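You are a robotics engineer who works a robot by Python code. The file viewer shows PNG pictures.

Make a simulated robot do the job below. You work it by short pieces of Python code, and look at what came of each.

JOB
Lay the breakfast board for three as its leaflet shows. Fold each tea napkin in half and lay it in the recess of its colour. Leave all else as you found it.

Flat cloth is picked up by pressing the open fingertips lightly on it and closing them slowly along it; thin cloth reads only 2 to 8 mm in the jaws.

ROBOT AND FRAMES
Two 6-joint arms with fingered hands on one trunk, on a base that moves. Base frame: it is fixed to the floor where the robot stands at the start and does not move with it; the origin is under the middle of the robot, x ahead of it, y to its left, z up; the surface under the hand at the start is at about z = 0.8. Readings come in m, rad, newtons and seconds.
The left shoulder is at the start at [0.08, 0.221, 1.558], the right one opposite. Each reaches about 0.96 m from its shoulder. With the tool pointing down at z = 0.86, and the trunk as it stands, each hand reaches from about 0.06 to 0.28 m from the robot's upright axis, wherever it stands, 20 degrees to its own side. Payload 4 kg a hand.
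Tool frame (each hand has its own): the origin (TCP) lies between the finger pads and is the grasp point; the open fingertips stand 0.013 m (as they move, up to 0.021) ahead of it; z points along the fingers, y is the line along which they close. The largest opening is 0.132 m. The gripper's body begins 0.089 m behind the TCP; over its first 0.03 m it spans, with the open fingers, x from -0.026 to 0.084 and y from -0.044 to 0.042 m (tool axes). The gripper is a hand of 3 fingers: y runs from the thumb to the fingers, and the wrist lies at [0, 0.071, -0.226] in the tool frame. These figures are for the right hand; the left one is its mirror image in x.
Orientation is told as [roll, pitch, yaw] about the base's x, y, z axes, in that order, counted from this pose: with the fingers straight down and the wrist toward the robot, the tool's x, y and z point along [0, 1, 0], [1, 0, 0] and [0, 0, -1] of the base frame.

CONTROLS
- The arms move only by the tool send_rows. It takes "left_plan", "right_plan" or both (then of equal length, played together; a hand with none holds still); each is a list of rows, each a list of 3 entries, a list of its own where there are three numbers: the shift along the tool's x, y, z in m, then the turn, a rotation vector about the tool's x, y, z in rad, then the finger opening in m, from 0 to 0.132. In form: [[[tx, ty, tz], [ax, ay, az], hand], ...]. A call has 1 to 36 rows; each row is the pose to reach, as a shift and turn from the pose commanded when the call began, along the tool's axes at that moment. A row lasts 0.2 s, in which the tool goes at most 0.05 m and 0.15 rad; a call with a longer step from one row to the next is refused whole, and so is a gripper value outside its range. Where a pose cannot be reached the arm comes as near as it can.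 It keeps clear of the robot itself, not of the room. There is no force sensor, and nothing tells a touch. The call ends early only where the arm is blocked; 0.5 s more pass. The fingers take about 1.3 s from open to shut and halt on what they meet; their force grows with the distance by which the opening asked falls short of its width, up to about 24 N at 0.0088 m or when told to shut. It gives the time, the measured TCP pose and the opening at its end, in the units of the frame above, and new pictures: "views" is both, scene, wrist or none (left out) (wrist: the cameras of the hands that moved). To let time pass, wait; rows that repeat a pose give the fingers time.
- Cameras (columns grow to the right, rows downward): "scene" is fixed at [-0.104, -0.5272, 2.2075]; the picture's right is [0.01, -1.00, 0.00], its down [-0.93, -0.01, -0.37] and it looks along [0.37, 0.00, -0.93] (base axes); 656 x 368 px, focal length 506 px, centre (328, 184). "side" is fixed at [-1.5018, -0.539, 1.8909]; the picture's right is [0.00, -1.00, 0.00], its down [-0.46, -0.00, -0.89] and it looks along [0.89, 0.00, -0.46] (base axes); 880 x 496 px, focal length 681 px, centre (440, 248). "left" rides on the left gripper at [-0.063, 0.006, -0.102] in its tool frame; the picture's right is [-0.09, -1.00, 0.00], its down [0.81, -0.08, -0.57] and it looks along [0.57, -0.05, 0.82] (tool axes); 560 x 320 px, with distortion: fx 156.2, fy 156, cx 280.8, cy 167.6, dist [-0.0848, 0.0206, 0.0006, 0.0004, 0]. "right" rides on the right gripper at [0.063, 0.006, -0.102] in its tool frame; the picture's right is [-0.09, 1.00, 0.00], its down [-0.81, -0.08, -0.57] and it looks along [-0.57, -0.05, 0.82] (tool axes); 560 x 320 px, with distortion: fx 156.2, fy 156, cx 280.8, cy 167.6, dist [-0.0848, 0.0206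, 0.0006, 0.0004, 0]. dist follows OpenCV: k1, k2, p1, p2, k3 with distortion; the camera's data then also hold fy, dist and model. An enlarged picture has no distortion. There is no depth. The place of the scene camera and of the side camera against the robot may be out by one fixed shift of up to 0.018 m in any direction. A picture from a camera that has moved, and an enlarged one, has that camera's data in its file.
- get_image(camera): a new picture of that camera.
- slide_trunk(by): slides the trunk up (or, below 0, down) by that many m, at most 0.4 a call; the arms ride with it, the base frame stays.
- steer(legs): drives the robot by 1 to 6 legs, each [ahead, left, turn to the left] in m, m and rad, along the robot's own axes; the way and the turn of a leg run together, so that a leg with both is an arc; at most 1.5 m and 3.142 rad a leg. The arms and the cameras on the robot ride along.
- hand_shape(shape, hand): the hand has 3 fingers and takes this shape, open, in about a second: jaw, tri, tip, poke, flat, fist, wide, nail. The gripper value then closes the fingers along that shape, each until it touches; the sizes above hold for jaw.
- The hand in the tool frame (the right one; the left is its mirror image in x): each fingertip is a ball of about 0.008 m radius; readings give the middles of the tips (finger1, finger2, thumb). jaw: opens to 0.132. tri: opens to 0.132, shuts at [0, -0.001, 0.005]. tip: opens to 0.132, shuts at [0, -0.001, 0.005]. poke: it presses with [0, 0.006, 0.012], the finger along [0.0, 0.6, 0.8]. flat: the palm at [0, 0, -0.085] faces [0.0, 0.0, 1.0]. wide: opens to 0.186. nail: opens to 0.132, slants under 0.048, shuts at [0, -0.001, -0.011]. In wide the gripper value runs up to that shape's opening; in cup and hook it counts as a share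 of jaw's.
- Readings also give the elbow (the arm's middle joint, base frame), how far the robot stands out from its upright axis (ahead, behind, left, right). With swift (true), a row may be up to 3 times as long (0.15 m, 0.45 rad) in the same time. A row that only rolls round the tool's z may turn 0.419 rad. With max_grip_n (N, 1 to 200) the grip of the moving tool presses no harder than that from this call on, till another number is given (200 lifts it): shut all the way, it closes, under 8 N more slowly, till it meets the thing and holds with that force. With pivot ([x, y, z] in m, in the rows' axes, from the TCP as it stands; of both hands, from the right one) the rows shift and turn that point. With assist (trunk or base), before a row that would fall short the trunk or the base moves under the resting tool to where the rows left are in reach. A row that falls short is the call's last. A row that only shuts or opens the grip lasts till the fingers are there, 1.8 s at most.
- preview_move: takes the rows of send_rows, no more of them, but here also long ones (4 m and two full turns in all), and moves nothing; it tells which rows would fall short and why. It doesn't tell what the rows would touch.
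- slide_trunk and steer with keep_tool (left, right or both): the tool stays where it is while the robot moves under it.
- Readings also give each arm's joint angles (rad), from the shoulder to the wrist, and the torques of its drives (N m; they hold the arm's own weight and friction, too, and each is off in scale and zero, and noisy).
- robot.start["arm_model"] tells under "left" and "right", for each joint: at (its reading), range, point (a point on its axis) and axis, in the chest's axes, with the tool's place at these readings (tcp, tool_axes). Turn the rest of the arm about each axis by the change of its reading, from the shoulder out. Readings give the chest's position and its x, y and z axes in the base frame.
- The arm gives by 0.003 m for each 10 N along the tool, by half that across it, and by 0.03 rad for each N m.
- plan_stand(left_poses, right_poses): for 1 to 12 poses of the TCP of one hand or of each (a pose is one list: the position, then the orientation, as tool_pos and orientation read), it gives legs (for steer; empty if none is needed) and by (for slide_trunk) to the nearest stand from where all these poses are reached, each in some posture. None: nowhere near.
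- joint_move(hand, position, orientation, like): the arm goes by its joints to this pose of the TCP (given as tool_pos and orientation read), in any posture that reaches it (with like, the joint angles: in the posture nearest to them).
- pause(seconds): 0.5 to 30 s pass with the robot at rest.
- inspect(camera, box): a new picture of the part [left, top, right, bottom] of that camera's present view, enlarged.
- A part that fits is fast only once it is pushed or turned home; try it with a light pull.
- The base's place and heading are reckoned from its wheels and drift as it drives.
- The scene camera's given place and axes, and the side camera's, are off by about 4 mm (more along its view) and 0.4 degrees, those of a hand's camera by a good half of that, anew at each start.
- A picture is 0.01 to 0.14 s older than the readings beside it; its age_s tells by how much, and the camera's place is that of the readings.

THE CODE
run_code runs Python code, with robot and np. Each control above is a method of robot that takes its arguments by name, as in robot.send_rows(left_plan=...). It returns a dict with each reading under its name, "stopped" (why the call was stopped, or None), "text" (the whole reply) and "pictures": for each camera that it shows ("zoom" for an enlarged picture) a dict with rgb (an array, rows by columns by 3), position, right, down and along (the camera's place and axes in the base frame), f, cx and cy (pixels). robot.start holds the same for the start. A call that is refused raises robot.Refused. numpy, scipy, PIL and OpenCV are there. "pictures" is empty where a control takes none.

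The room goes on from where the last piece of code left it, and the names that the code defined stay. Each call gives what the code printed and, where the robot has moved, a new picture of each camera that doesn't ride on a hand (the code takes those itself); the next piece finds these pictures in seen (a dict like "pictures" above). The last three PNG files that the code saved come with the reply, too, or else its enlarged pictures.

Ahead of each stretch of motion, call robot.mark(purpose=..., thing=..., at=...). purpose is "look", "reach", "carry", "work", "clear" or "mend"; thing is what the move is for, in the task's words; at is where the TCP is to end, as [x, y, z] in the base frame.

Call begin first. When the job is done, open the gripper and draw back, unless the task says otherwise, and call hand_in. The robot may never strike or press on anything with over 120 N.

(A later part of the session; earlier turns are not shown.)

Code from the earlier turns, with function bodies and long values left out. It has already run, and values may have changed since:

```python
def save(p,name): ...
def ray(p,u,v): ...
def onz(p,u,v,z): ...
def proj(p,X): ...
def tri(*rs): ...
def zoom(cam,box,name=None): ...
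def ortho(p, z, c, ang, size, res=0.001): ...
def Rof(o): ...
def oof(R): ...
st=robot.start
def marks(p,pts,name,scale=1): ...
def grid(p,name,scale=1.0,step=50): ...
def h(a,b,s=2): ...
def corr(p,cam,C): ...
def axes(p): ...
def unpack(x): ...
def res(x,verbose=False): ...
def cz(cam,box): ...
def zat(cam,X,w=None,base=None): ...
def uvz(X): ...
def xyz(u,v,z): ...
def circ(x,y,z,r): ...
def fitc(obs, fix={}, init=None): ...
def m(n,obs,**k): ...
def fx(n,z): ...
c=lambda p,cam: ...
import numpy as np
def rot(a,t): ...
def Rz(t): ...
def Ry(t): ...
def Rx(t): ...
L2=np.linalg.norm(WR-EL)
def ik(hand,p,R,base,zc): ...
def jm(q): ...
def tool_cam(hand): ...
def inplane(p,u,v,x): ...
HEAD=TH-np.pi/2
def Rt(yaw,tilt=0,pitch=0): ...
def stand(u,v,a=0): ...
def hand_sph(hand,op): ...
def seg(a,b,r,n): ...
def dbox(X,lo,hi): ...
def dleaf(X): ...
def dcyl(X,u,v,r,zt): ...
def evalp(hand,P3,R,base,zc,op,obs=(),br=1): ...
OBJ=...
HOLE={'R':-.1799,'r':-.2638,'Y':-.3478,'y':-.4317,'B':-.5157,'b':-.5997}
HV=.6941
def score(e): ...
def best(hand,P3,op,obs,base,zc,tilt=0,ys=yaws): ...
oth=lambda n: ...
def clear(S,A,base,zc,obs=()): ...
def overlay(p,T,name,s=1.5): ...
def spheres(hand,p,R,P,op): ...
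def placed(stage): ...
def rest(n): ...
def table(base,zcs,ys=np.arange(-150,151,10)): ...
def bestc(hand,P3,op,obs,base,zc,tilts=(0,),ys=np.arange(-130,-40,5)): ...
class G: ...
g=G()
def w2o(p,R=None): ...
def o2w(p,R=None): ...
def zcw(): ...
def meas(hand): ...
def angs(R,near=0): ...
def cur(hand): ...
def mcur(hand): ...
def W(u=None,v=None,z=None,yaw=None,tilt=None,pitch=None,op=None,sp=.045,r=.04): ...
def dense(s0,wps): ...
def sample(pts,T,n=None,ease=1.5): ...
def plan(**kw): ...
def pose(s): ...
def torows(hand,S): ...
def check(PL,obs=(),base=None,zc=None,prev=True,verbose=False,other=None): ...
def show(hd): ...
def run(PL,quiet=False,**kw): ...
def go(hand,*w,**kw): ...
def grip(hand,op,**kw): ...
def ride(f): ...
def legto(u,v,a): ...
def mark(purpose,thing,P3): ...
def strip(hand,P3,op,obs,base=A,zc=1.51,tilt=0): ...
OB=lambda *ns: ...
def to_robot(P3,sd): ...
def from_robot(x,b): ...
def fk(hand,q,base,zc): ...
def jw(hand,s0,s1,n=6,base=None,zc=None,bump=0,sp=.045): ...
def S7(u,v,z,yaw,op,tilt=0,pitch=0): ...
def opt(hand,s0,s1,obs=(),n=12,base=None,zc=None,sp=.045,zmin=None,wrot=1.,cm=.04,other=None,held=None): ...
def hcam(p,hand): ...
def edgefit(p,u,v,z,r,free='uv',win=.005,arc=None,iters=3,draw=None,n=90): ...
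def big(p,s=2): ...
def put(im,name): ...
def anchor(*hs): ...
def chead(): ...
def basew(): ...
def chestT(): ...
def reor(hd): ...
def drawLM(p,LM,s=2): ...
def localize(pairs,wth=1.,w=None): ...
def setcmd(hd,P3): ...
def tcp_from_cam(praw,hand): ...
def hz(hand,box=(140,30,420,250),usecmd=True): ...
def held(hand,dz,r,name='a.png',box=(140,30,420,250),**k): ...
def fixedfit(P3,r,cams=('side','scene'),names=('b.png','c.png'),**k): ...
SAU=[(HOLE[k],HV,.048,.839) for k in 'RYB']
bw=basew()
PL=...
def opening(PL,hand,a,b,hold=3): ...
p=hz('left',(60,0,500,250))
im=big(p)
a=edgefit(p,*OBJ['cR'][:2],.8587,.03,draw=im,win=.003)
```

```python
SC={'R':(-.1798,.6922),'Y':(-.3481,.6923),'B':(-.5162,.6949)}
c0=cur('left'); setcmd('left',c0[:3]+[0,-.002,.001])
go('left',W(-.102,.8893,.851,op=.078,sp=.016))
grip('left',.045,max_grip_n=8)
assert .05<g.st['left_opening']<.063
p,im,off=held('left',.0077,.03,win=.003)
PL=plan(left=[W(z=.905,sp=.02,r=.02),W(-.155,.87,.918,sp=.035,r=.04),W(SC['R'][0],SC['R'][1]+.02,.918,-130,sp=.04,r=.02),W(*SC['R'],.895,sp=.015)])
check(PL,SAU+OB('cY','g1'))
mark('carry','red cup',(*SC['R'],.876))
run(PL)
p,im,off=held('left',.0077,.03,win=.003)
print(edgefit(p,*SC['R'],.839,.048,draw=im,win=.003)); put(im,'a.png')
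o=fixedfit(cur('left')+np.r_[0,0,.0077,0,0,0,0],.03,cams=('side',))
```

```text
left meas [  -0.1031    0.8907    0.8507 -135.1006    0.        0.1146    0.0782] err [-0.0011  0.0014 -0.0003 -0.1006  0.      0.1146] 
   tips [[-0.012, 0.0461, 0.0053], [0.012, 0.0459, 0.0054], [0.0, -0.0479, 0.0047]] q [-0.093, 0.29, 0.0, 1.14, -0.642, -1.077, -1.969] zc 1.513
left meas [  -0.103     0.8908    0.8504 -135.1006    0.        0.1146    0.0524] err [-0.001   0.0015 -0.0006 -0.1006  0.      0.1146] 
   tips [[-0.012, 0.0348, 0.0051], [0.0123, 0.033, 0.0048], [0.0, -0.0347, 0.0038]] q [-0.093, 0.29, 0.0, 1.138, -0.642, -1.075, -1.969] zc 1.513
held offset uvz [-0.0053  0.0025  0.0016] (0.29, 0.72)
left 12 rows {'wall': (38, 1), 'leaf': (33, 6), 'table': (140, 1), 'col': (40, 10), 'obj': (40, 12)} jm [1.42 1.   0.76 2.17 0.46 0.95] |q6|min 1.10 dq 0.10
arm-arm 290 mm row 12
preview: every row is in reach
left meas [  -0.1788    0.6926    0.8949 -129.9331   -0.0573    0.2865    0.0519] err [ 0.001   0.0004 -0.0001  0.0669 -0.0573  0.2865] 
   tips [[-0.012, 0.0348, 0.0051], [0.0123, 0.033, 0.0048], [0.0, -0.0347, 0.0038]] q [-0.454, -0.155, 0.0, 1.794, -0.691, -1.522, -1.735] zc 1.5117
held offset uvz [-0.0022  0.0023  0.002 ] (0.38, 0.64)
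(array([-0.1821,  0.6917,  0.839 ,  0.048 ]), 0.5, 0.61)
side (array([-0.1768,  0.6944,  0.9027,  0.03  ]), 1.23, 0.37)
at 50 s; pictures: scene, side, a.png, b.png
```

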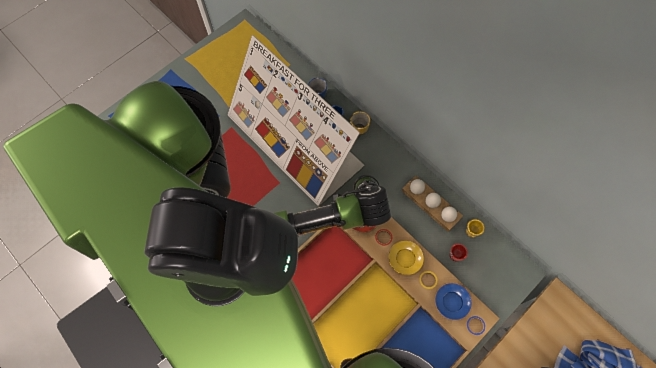

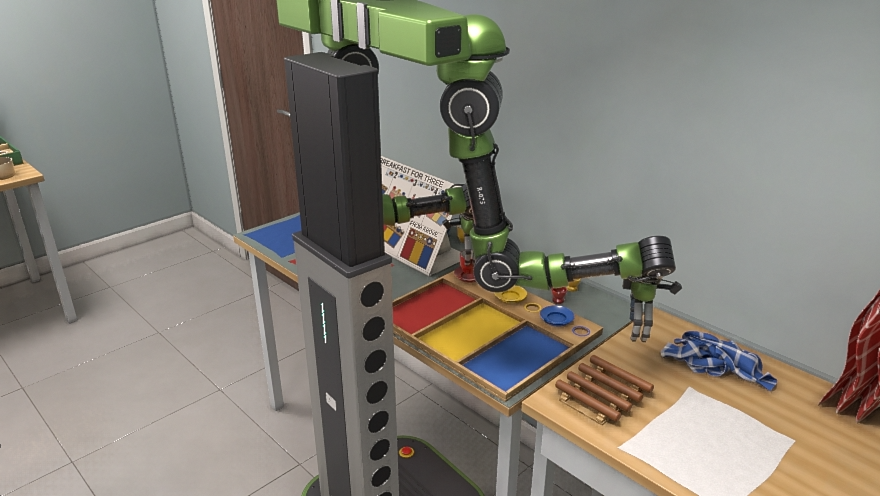

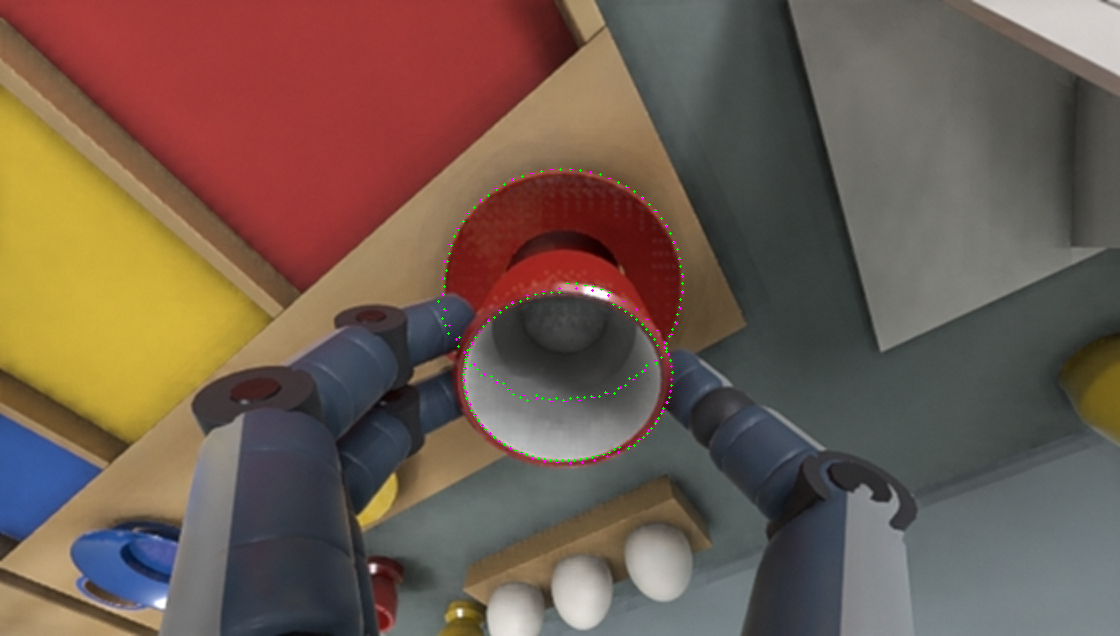

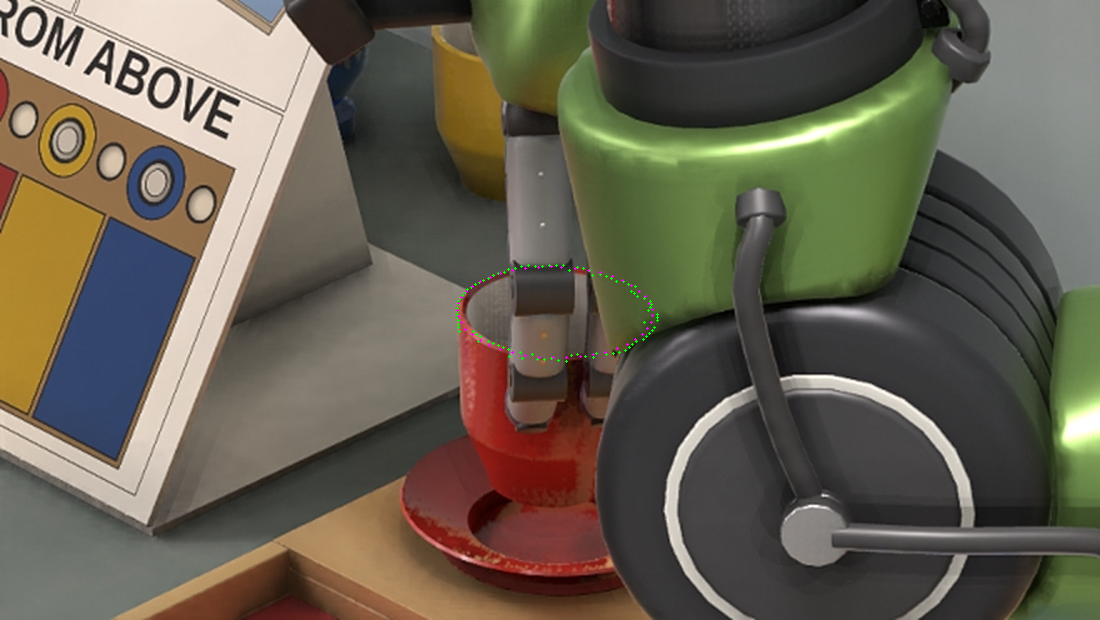

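```python
go('left',W(SC['R'][0]-.0005,SC['R'][1]-.0005,.8755,sp=.008))
o=fixedfit(cur('left')+np.r_[0,0,.0077,0,0,0,0],.03,cams=('side',))
bw=basew(); zc=zcw(); print(uvz([bw[0],bw[1],0]),np.degrees(bw[2]-HEAD),zc)
def scan(n,z,op,obs,ys=range(-125,-35,10),tilts=(-4,0,4,8,12)):
    for t in tilts:
        line='tilt %3d: '%t
        for y in ys:
            e=evalp('left',(*OBJ[n][:2],z),Rt(y,t),bw,zc,op,obs)
            line+='%d:'%y+('--  ' if e is None else 'w%d l%d o%d e%.2f  '%(e[1]['wall']*1000,e[1]['leaf']*1000,e[1]['obj']*1000,e[0][2]))
        print(line)
print('cY');scan('cY',.854,.076,OB('eB'),range(-115,-50,10))
print('cY hov');scan('cY',.895,.076,OB('eB'),range(-115,-50,10))
print('cB');scan('cB',.854,.076,OB('eB'),range(-105,-50,10))
print('eB');scan('eB',.843,.064,[],range(-105,-30,10))
```

```text
left meas [  -0.181     0.6938    0.8761 -129.9328   -0.1719    0.1719    0.0519] err [-0.0007  0.0021  0.0006  0.0672 -0.1719  0.1719] 
   tips [[-0.012, 0.0348, 0.0051], [0.0123, 0.033, 0.0048], [0.0, -0.0347, 0.0038]] q [-0.454, -0.148, 0.0, 1.733, -0.693, -1.482, -1.702] zc 1.5117
side (array([-0.1775,  0.6936,  0.8832,  0.03  ]), 0.75, 0.47)
[-0.2819  0.2714  0.    ] -4.892377569916187 1.5077
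cY
tilt  -4: -115:w12 l1 o26 e0.93  -105:w9 l6 o18 e0.85  -95:w8 l15 o12 e0.75  -85:w6 l24 o7 e0.64  -75:w-5 l37 o4 e0.49  -65:--  -55:--  
tilt   0: -115:w20 l-8 o26 e1.01  -105:w17 l0 o19 e0.95  -95:w16 l5 o12 e0.87  -85:w16 l12 o7 e0.78  -75:w10 l21 o4 e0.68  -65:w-1 l32 o5 e0.55  -55:w-12 l51 o8 e0.32  
tilt   4: -115:w27 l-17 o27 e1.08  -105:w25 l-11 o19 e1.03  -95:w25 l-3 o12 e0.96  -85:w25 l4 o7 e0.89  -75:w25 l10 o5 e0.80  -65:w12 l19 o5 e0.70  -55:w0 l29 o8 e0.57  
tilt   8: -115:w35 l-22 o27 e1.14  -105:w34 l-20 o20 e1.09  -95:w33 l-14 o13 e1.04  -85:w33 l-6 o8 e0.98  -75:w34 l2 o5 e0.90  -65:w27 l8 o5 e0.81  -55:w13 l18 o7 e0.70  
tilt  12: -115:w43 l-28 o28 e1.18  -105:w42 l-25 o20 e1.15  -95:w42 l-24 o13 e1.11  -85:w42 l-18 o8 e1.05  -75:w41 l-9 o5 e0.98  -65:w34 l0 o5 e0.89  -55:w26 l7 o7 e0.79  
cY hov
tilt  -4: -115:w12 l26 o47 e1.11  -105:w9 l30 o43 e1.04  -95:w8 l35 o40 e0.97  -85:w7 l40 o38 e0.89  -75:w-3 l47 o37 e0.80  -65:w-14 l56 o37 e0.70  -55:w-23 l63 o39 e0.59  
tilt   0: -115:w20 l19 o47 e1.18  -105:w17 l25 o43 e1.12  -95:w16 l30 o40 e1.06  -85:w16 l34 o38 e0.99  -75:w11 l39 o37 e0.91  -65:w0 l45 o37 e0.83  -55:w-10 l53 o38 e0.74  
tilt   4: -115:w27 l13 o48 e1.24  -105:w25 l16 o43 e1.19  -95:w25 l22 o40 e1.14  -85:w25 l29 o38 e1.08  -75:w25 l32 o37 e1.01  -65:w14 l38 o37 e0.93  -55:w2 l44 o38 e0.84  
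tilt   8: -115:w35 l9 o48 e1.29  -105:w34 l10 o44 e1.25  -95:w33 l14 o40 e1.21  -85:w33 l19 o38 e1.15  -75:w34 l27 o37 e1.08  -65:w28 l31 o37 e1.01  -55:w15 l36 o38 e0.93  
tilt  12: -115:w43 l6 o49 e1.34  -105:w42 l7 o44 e1.31  -95:w42 l7 o41 e1.26  -85:w42 l10 o39 e1.21  -75:w41 l16 o38 e1.15  -65:w34 l25 o37 e1.08  -55:w27 l29 o38 e1.00  
cB
tilt  -4: -105:w19 l15 o23 e0.59  -95:w17 l30 o23 e0.39  -85:--  -75:--  -65:--  -55:--  
tilt   0: -105:w27 l2 o23 e0.72  -95:w26 l12 o23 e0.61  -85:w26 l26 o22 e0.46  -75:--  -65:--  -55:--  
tilt   4: -105:w35 l-8 o23 e0.81  -95:w34 l0 o23 e0.74  -85:w34 l9 o22 e0.65  -75:w35 l21 o23 e0.51  -65:--  -55:--  
tilt   8: -105:w43 l-16 o23 e0.89  -95:w43 l-12 o23 e0.84  -85:w43 l-4 o22 e0.77  -75:w43 l5 o23 e0.68  -65:w38 l18 o28 e0.54  -55:--  
tilt  12: -105:w52 l-24 o23 e0.95  -95:w51 l-20 o23 e0.91  -85:w51 l-16 o22 e0.86  -75:w51 l-8 o24 e0.79  -65:w44 l3 o28 e0.69  -55:w37 l17 o34 e0.54  
eB
tilt  -4: -105:w36 l-12 o1000 e0.89  -95:w34 l-1 o1000 e0.81  -85:w34 l4 o1000 e0.71  -75:w22 l15 o1000 e0.58  -65:w11 l30 o1000 e0.39  -55:--  -45:--  -35:--  
tilt   0: -105:w44 l-22 o1000 e0.98  -95:w43 l-14 o1000 e0.91  -85:w43 l-4 o1000 e0.83  -75:w38 l3 o1000 e0.74  -65:w26 l12 o1000 e0.62  -55:w15 l25 o1000 e0.47  -45:--  -35:--  
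tilt   4: -105:w52 l-28 o1000 e1.05  -95:w51 l-25 o1000 e0.99  -85:w51 l-17 o1000 e0.93  -75:w52 l-7 o1000 e0.85  -65:w41 l1 o1000 e0.76  -55:w28 l9 o1000 e0.65  -45:w17 l22 o1000 e0.50  -35:--  
tilt   8: -105:w60 l-34 o1000 e1.11  -95:w60 l-30 o1000 e1.06  -85:w60 l-28 o1000 e1.01  -75:w60 l-20 o1000 e0.94  -65:w55 l-9 o1000 e0.86  -55:w41 l0 o1000 e0.76  -45:w28 l8 o1000 e0.64  -35:w16 l22 o1000 e0.48  
tilt  12: -105:w69 l-40 o1000 e1.16  -95:w68 l-35 o1000 e1.12  -85:w68 l-34 o1000 e1.07  -75:w69 l-31 o1000 e1.01  -65:w63 l-23 o1000 e0.94  -55:w54 l-10 o1000 e0.85  -45:w39 l-1 o1000 e0.74  -35:w25 l10 o1000 e0.60
at 51 s; pictures: scene, side, b.png
```

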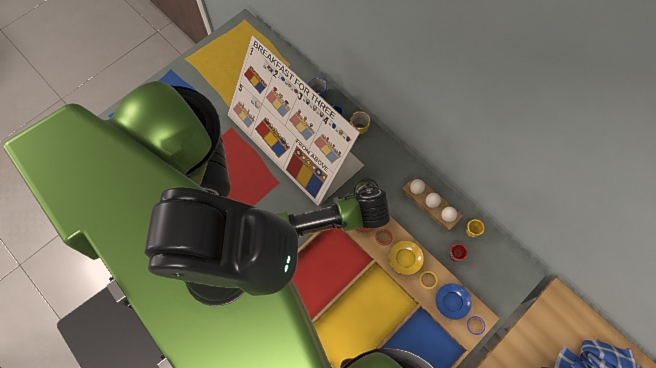

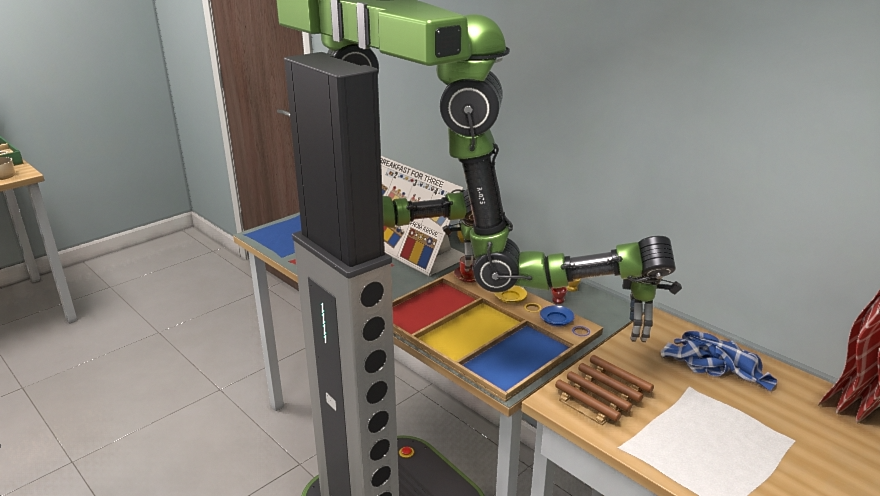

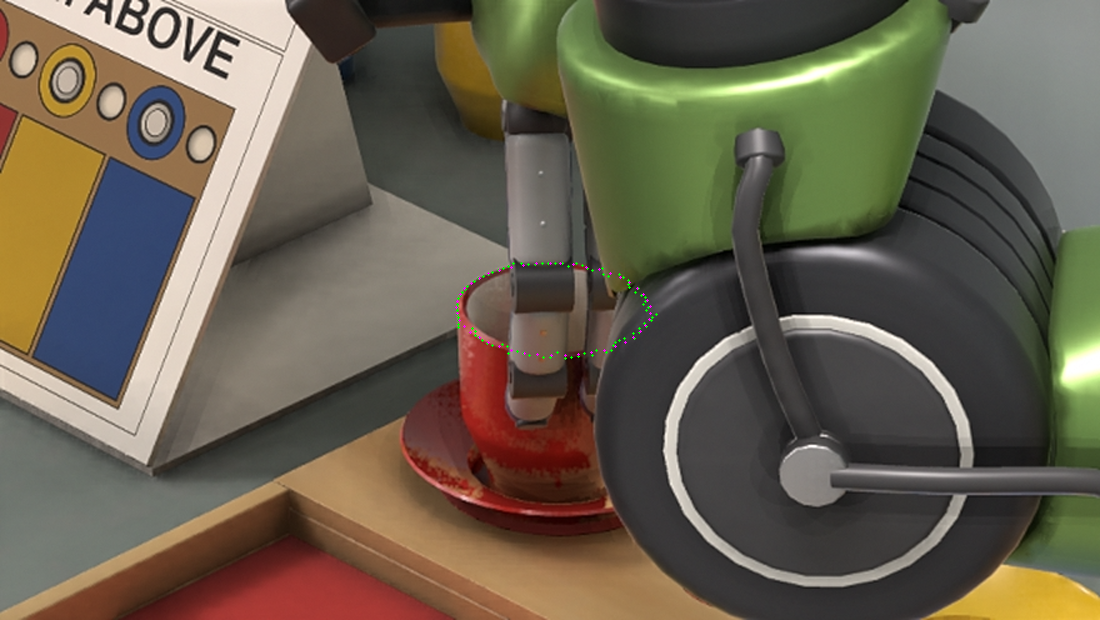

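```python
D=[('left',(-.1031,.8907,.8507,-135.1),[-0.093,0.29,1.14,-0.642,-1.077,-1.969],1.513),
('left',(-.1021,.8866,.8909,-135.16),[-0.094,0.257,1.304,-0.606,-1.183,-2.054],1.513),
('left',(-.1789,.6933,.8559,-128.27),[-0.459,-0.138,1.665,-0.7,-1.457,-1.637],1.5124),
('right',(-.544,.8245,.825,-130.16),[0.117,0.257,1.107,0.689,-1.098,1.829],1.5124),
('right',(-.7871,.63,.9613,-139.9),[0.841,0.079,1.737,0.716,-1.796,1.695],1.5122)]
for hd,s,q,z in D:
    p,R=fk(hd,np.array(q),bw,z); print(hd,uvz(p)-s[:3], ik(hd,xyz(*s[:3]),Rt(s[3]),bw,z-.004)[0][0]-q)
for hd in ['left','right']:
    q=np.array(st[hd+'_joint angles'])[[0,1,3,4,5,6]]; p,R=fk(hd,q,(.0052,-.0004,0),1.5588); print(hd,p-st[hd+'_tool_pos'])
for hd in ['left','right']: print(uvz(o2w(g.st[hd+'_elbow'])),uvz(ik(hd,*pose(mcur(hd)),bw,zc)[0][1][1]))
```

```text
left [-0.0007 -0.0038  0.0051] [ 0.0029  0.0174 -0.0277 -0.0001  0.0042 -0.0001]
left [-0.0016 -0.003   0.0047] [ 0.0046  0.0129 -0.019   0.002   0.0014 -0.0038]
left [-0.0038 -0.0036  0.0033] [ 0.0175  0.0056 -0.0025  0.0044  0.0052 -0.0183]
right [-0.0022 -0.0007  0.0037] [-0.0058  0.0007  0.0005 -0.0036  0.003   0.0078]
right [-0.0028 -0.0037  0.0024] [-0.01   -0.0004  0.0046  0.0023  0.0034  0.0064]
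left [-0.0018 -0.0007  0.0054]
right [-0.0009  0.0006  0.0054]
[-0.0587  0.3539  1.1335] [-0.062   0.3533  1.1316]
[-0.5617  0.37    1.1402] [-0.5643  0.3698  1.1381]
at 51 s; pictures: none, as the robot has not moved
```

```python
L2+=.0025
def bestpose(n,z,op,obs,zc_,emin=.4):
    out=[]
    for t in range(-4,13,1):
        for y in range(-120,-35,2):
            e=evalp('left',(*OBJ[n][:2],z),Rt(y,t),bw,zc_,op,obs)
            if e and e[0][2]>emin: out.append((min(e[1]['wall'],e[1]['leaf'],e[1]['obj']+.015)-abs(t)*.0002,y,t,int(e[1]['wall']*1000),int(e[1]['leaf']*1000),int(e[1]['obj']*1000),round(e[0][2],2)))
    return max(out)[1:] if out else None
for dz in [0,.01,.02,.03,.04]:
    print(dz,bestpose('cY',.855,.074,OB('eB'),zc+dz),bestpose('cB',.855,.074,OB('eB'),zc+dz),bestpose('eB',.843,.064,[],zc+dz))
    print('   b:',[int(y) for y in range(-250,-150,10) if (lambda e:e and e[0][2]>.4 and abs(e[0][4])>.15 and jm(e[0]).min()>.05)(evalp('left',(HOLE['b'],HV,.86),Rt(y),bw,zc+dz,.06))])
```

```text
0 (-80, 0, 16, 16, 7, np.float64(0.76)) (-78, 1, 28, 30, 23, np.float64(0.44)) (-58, 0, 18, 18, 1000, np.float64(0.57))
   b: [-250, -230, -220, -210, -200, -190]
0.01 (-76, 2, 18, 19, 6, np.float64(0.72)) (-80, 2, 30, 27, 23, np.float64(0.42)) (-58, 1, 21, 21, 1000, np.float64(0.51))
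   b: [-250, -230, -220, -210, -200]
0.02 (-76, 3, 22, 21, 6, np.float64(0.68)) (-96, -1, 24, 22, 24, np.float64(0.41)) (-68, -1, 25, 24, 1000, np.float64(0.45))
   b: [-250, -230, -220, -210]
0.03 (-80, 3, 23, 23, 7, np.float64(0.65)) (-100, 0, 26, 18, 25, np.float64(0.4)) (-80, -3, 30, 22, 1000, np.float64(0.41))
   b: [-250, -230, -220]
0.04 (-82, 3, 23, 24, 7, np.float64(0.59)) (-102, 2, 30, 13, 25, np.float64(0.4)) (-74, 1, 38, 17, 1000, np.float64(0.4))
   b: []
at 51 s; pictures: none, as the robot has not moved
```

```python
mark('clear','red cup',(*SC['R'],.92))
grip('left',.076,quiet=True)
r=ride(lambda: robot.slide_trunk(by=0.015)); show('left')
CUP=lambda ks:[(*SC[k],.03,.883) for k in ks]
PL=plan(left=[W(z=.925,sp=.03,r=.025),W(-.175,.80,.925,-118,r=.06),W(-.12,.89,.915,-95,1,r=.06),W(*OBJ['cY'][:2],.905,-82,2,sp=.035,r=.012),W(z=.892,sp=.015)])
check(PL,SAU+CUP('R')+OB('cY','eB','g1'),verbose=True)
```

```text
stopped None base uv [-0.2821  0.2723] a -4.89 zc 1.5271
left meas [  -0.1803    0.6943    0.8898 -129.9332   -0.0573    0.1719    0.0754] err [ 0.0001  0.0017 -0.0011  0.0668 -0.0573  0.1719] 
   tips [[-0.012, 0.0456, 0.0047], [0.0125, 0.047, 0.0053], [0.0007, -0.0467, 0.0033]] q [-0.456, -0.148, 0.0, 1.731, -0.693, -1.48, -1.7] zc 1.5271
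1 [  -0.18     0.693    0.9   -130.       0.       0.       0.076] [-0.45 -0.15  1.77 -0.69 -1.5  -1.73] {'wall': 233, 'leaf': 70, 'table': 177, 'col': 41, 'obj': 10}
2 [  -0.18     0.705    0.923 -128.66     0.       0.       0.076] [-0.43 -0.13  1.81 -0.69 -1.56 -1.77] {'wall': 220, 'leaf': 68, 'table': 181, 'col': 40, 'obj': 25}
3 [  -0.178    0.746    0.925 -124.044    0.       0.       0.076] [-0.37 -0.02  1.7  -0.69 -1.57 -1.75] {'wall': 177, 'leaf': 70, 'table': 182, 'col': 50, 'obj': 26}
4 [  -0.172    0.787    0.924 -118.385    0.078    0.       0.076] [-0.32  0.1   1.57 -0.69 -1.58 -1.7 ] {'wall': 134, 'leaf': 64, 'table': 187, 'col': 78, 'obj': 42}
5 [  -0.158    0.826    0.922 -111.095    0.312    0.       0.076] [-0.26  0.2   1.42 -0.7  -1.6  -1.63] {'wall': 94, 'leaf': 52, 'table': 195, 'col': 99, 'obj': 51}
6 [  -0.14     0.856    0.919 -103.624    0.628    0.       0.076] [-0.2   0.3   1.29 -0.7  -1.61 -1.54] {'wall': 63, 'leaf': 45, 'table': 200, 'col': 117, 'obj': 41}
7 [ -0.111   0.88    0.915 -96.526   0.977   0.      0.076] [-0.13  0.37  1.17 -0.7  -1.61 -1.46] {'wall': 39, 'leaf': 38, 'table': 197, 'col': 135, 'obj': 56}
8 [ -0.078   0.892   0.912 -91.724   1.262   0.      0.076] [-0.07  0.4   1.11 -0.69 -1.59 -1.43] {'wall': 27, 'leaf': 32, 'table': 194, 'col': 146, 'obj': 50}
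9 [ -0.045   0.895   0.91  -88.751   1.481   0.      0.076] [-0.    0.41  1.09 -0.7  -1.57 -1.43] {'wall': 25, 'leaf': 32, 'table': 192, 'col': 152, 'obj': 35}
10 [ -0.013   0.897   0.908 -86.019   1.691   0.      0.076] [ 0.06  0.42  1.07 -0.7  -1.55 -1.43] {'wall': 23, 'leaf': 35, 'table': 190, 'col': 158, 'obj': 33}
11 [  0.02    0.899   0.906 -83.287   1.901   0.      0.076] [ 0.12  0.44  1.03 -0.7  -1.53 -1.42] {'wall': 21, 'leaf': 39, 'table': 187, 'col': 165, 'obj': 31}
12 [  0.035   0.9     0.897 -82.      2.      0.      0.076] [ 0.15  0.46  0.98 -0.7  -1.49 -1.4 ] {'wall': 21, 'leaf': 38, 'table': 178, 'col': 170, 'obj': 25}
13 [  0.035   0.9     0.892 -82.      2.      0.      0.076] [ 0.15  0.46  0.95 -0.7  -1.48 -1.39] {'wall': 21, 'leaf': 35, 'table': 173, 'col': 171, 'obj': 21}
left 13 rows {'wall': (21, 12), 'leaf': (32, 8), 'table': (173, 13), 'col': (40, 2), 'obj': (10, 1)} jm [1.42 1.   0.76 2.16 0.4  1.23] |q6|min 1.48 dq 0.14
arm-arm 291 mm row 1
preview: every row is in reach
at 54 s; pictures: scene, side
```

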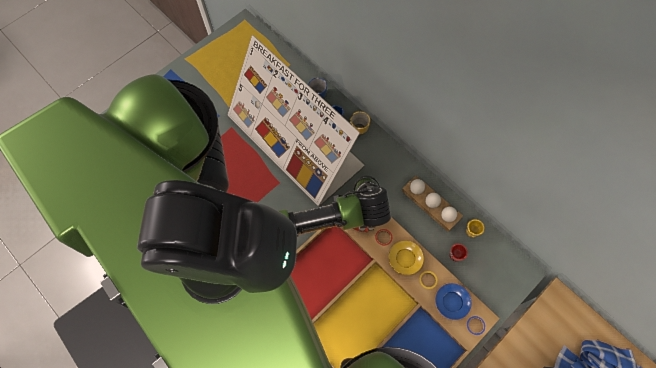

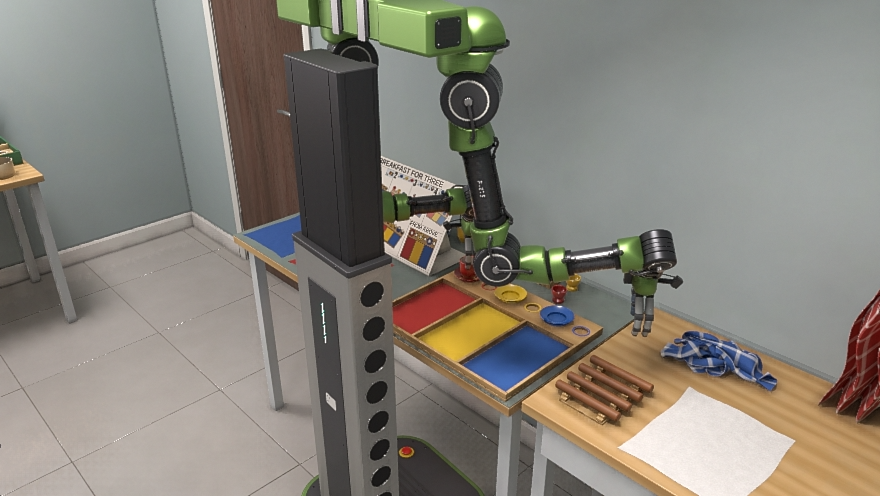

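```python
c0=cur('left'); setcmd('left',c0[:3]+[0,.001,0])
PL=plan(left=[W(z=.925,sp=.03,r=.025),W(-.175,.80,.925,-118,r=.06),W(-.12,.888,.915,-95,1,r=.06),W(*OBJ['cY'][:2],.905,-82,2,sp=.032,r=.012),W(z=.892,sp=.015)])
mark('reach','yellow cup',(*OBJ['cY'][:2],.855))
run(PL)
p=hz('left',(60,0,500,250)); im=big(p)
print('cY',edgefit(p,*OBJ['cY'][:2],.8587,.03,draw=im,win=.0025),'eB',edgefit(p,*OBJ['eB'][:2],.8425,.0237,draw=im,win=.004),'cB',edgefit(p,*OBJ['cB'][:2],.8587,.03,draw=im,win=.004)); put(im,'a.png')
grid(zat('side',xyz(0,.85,1.03),170),'b.png',1.3); grid(zat('scene',xyz(-.05,.82,1.0),190),'c.png',1.7)
```

```text
left meas [  0.0342   0.8994   0.8908 -82.0341   1.9481   0.       0.0754] err [-0.0008 -0.0011 -0.0012 -0.0341 -0.0519  0.    ] 
   tips [[-0.012, 0.0456, 0.0047], [0.0125, 0.047, 0.0053], [0.0007, -0.0467, 0.0033]] q [0.145, 0.456, 0.0, 0.967, -0.703, -1.48, -1.391] zc 1.5262
cY (array([0.0333, 0.9028, 0.8587, 0.03  ]), 0.09, 0.91) eB (array([0.1114, 0.8771, 0.8425, 0.0237]), 0.4, 0.83) cB (array([0.2101, 0.8916, 0.8587, 0.03  ]), 1.11, 0.4)
at 57 s; pictures: scene, side, a.png, b.png, c.png
```

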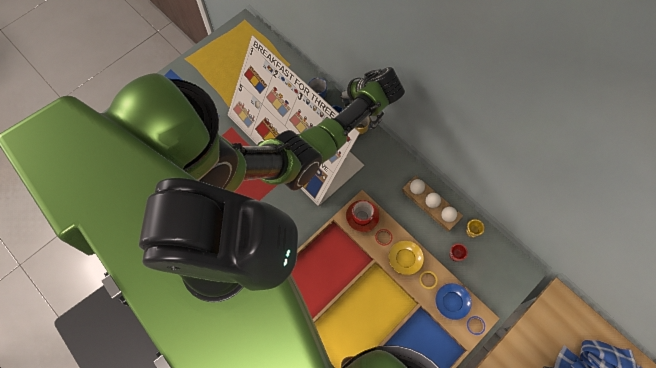

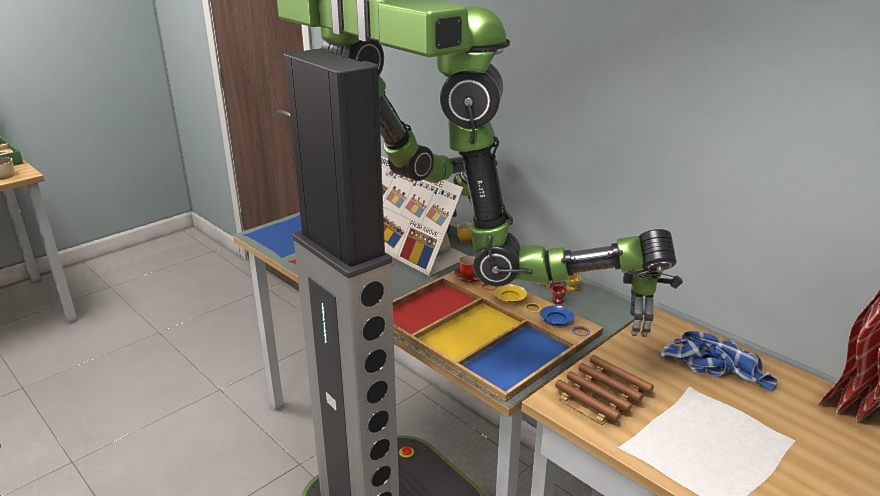

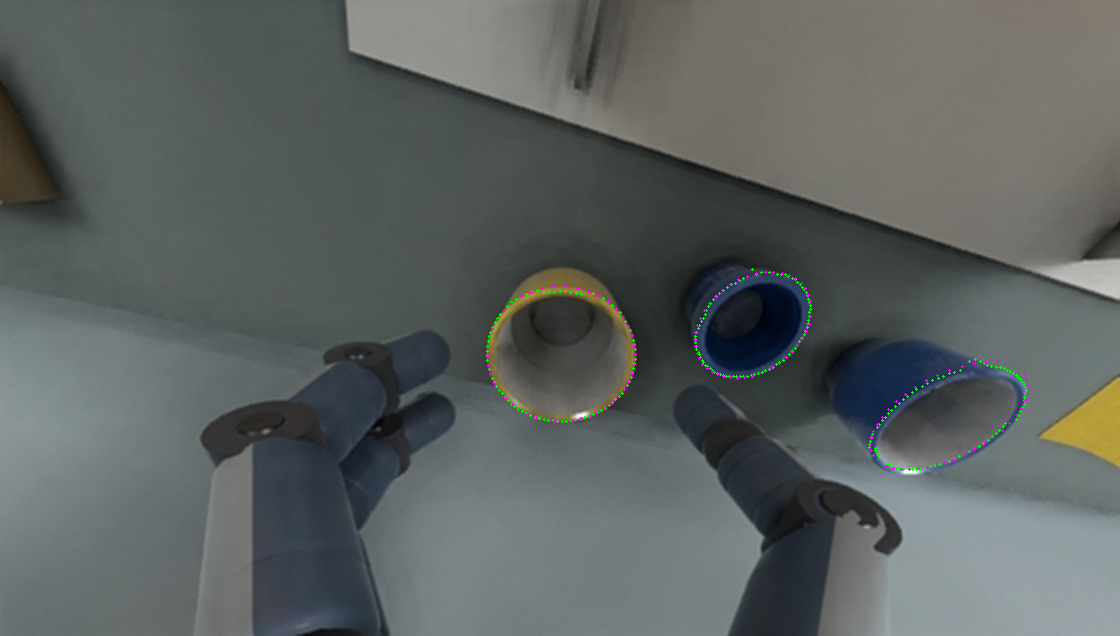

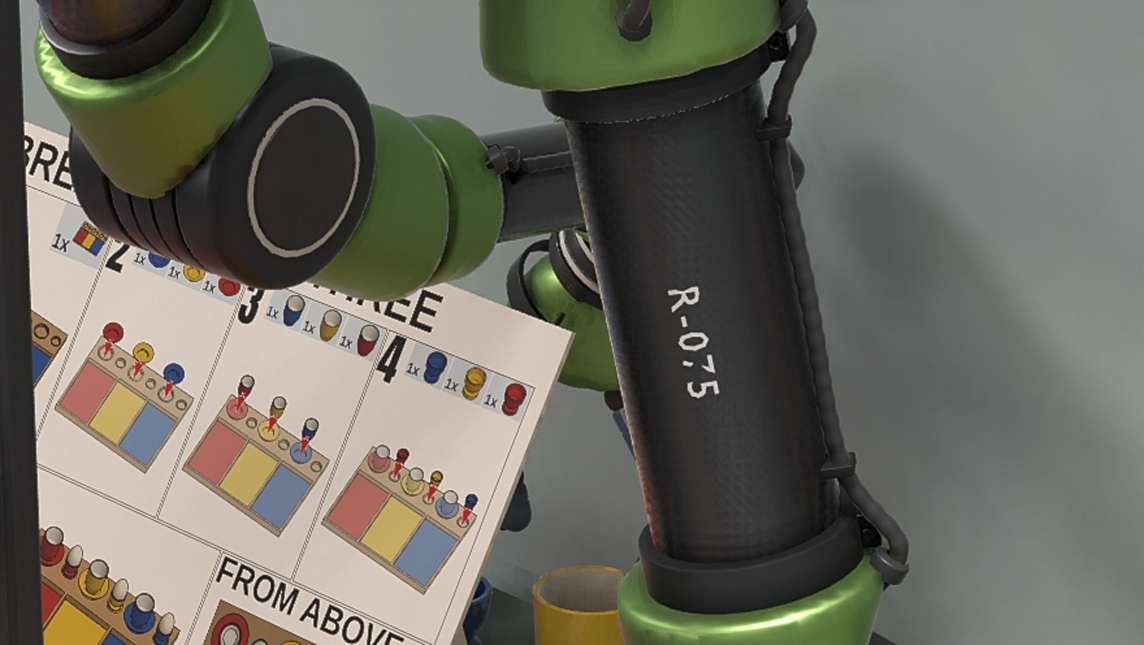

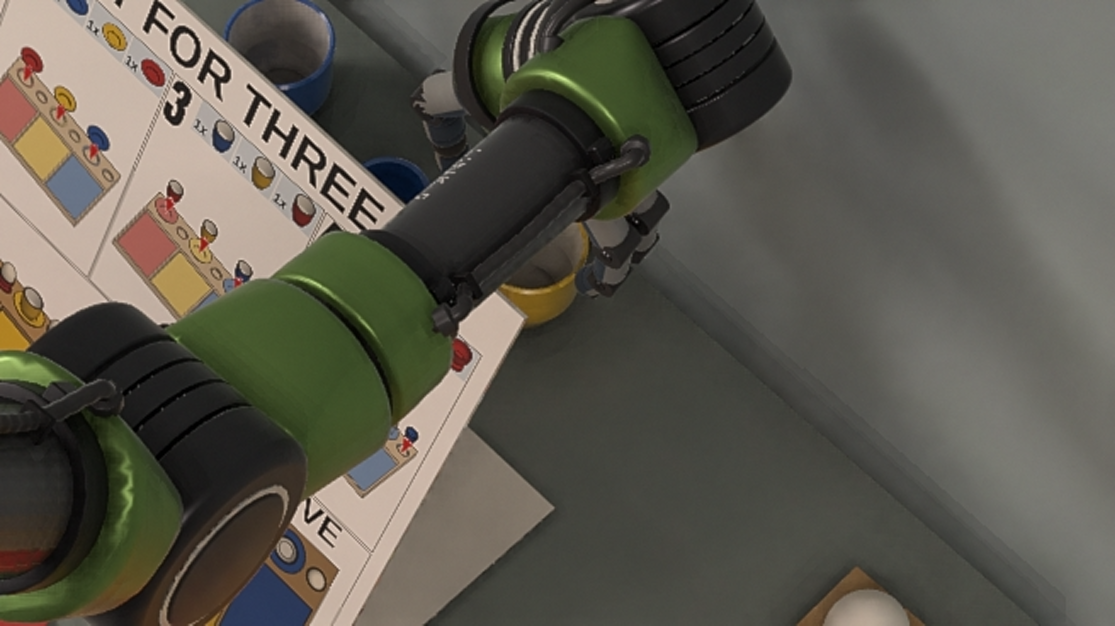

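```python
PL=plan(left=[W(.0345,.902,.855,op=.075,sp=.014)]); check(PL,OB('eB'))
run(PL)
grip('left',.045,max_grip_n=8)
assert .048<g.st['left_opening']<.063
p,im,off=held('left',.0037,.03,win=.002,name='c.png')
PL=plan(left=[W(z=.905,sp=.02,r=.025),W(-.12,.888,.93,-95,sp=.038,r=.06),W(-.22,.80,.937,-115,r=.08),W(SC['Y'][0]+.005,SC['Y'][1]+.01,.93,-135,sp=.04,r=.02),W(*SC['Y'],.898,sp=.016)])
check(PL,SAU+CUP('R')+OB('eB','g1','g2','g3'))
```

```text
left 5 rows {'wall': (19, 5), 'leaf': (16, 5), 'table': (137, 5), 'col': (171, 1), 'obj': (8, 5)} jm [1.72 1.62 0.72 2.15 0.53 1.62] |q6|min 1.37 dq 0.06
arm-arm 317 mm row 1
preview: every row is in reach
left meas [  0.0351   0.9027   0.8542 -82.038    1.9481   0.1147   0.0754] err [ 0.0006  0.0007 -0.0008 -0.038  -0.0519  0.1147] 
   tips [[-0.012, 0.0456, 0.0047], [0.0125, 0.047, 0.0053], [0.0007, -0.0467, 0.0033]] q [0.143, 0.522, 0.0, 0.74, -0.719, -1.36, -1.283] zc 1.5262
left meas [  0.0351   0.9029   0.8541 -82.038    1.9481   0.1147   0.0523] err [ 0.0006  0.0009 -0.0009 -0.038  -0.0519  0.1147] 
   tips [[-0.0115, 0.0346, 0.0057], [0.0114, 0.0342, 0.0048], [-0.0001, -0.0334, 0.0032]] q [0.143, 0.522, 0.0, 0.74, -0.719, -1.36, -1.283] zc 1.5262
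held offset uvz [-0.0012  0.0045 -0.0005] (0.23, 0.76)
left 17 rows {'wall': (19, 1), 'leaf': (19, 1), 'table': (143, 1), 'col': (43, 17), 'obj': (23, 1)} jm [1.08 1.25 0.76 2.15 0.33 1.42] |q6|min 1.39 dq 0.11
arm-arm 178 mm row 17
preview: every row is in reach
at 59 s; pictures: scene, side, c.png
```

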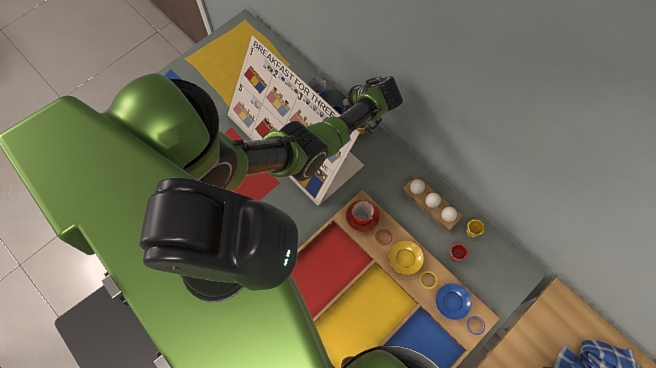

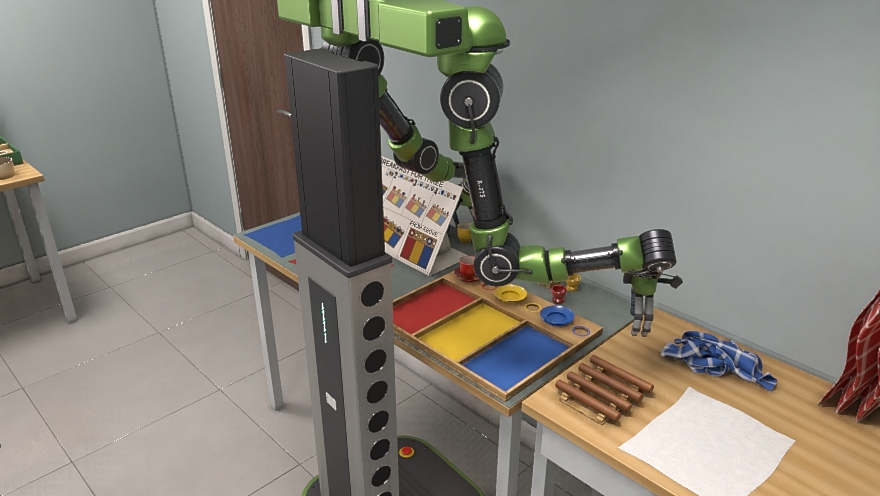

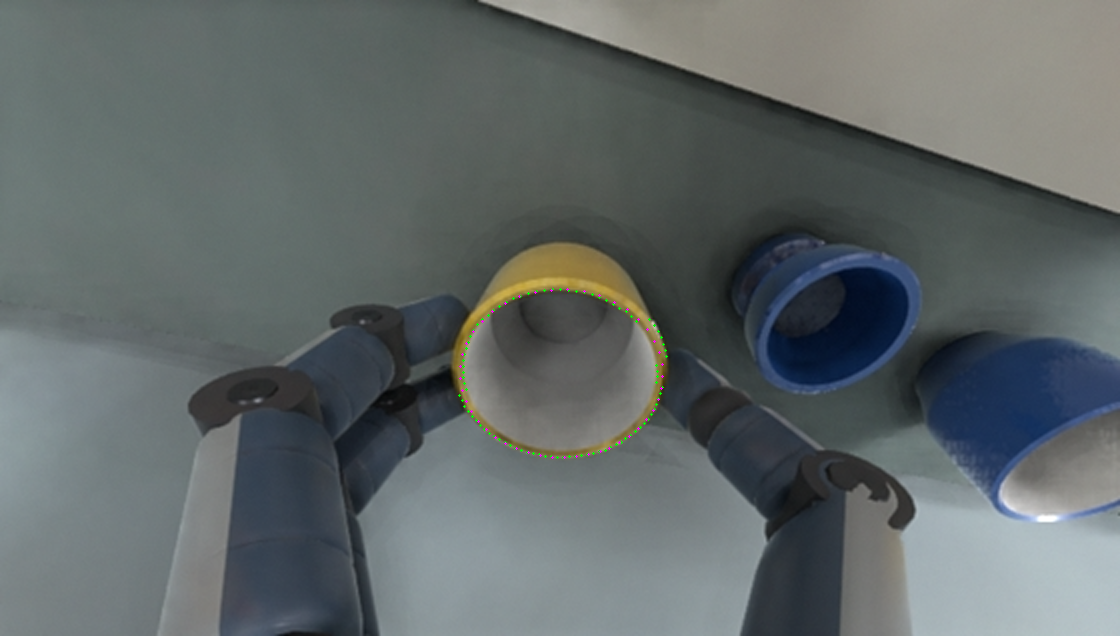

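```python
mark('carry','yellow cup',(*SC['Y'],.88))
run(PL)
p=hz('left'); im=big(p); print(edgefit(p,*SC['Y'],.839,.048,draw=im,win=.003)); put(im,'a.png')
o=fixedfit(cur('left')+np.r_[0,0,.004,0,0,0,0],.03)
```

```text
left meas [  -0.3484    0.6927    0.8969 -134.9267    1.9481   -0.0573    0.052 ] err [-0.0003  0.0004 -0.0011  0.0733 -0.0519 -0.0573] 
   tips [[-0.0115, 0.0346, 0.0057], [0.0117, 0.0333, 0.0048], [-0.0001, -0.0334, 0.0032]] q [-0.796, 0.105, 0.0, 1.477, -0.696, -1.613, -1.482] zc 1.5274
(array([-0.3498,  0.692 ,  0.839 ,  0.048 ]), 0.3, 0.62)
side (array([-0.3498,  0.6936,  0.902 ,  0.03  ]), 0.96, 0.38)
scene (array([-0.3502,  0.6921,  0.902 ,  0.03  ]), 0.91, 0.42)
at 63 s; pictures: scene, side, a.png, b.png, c.png
```

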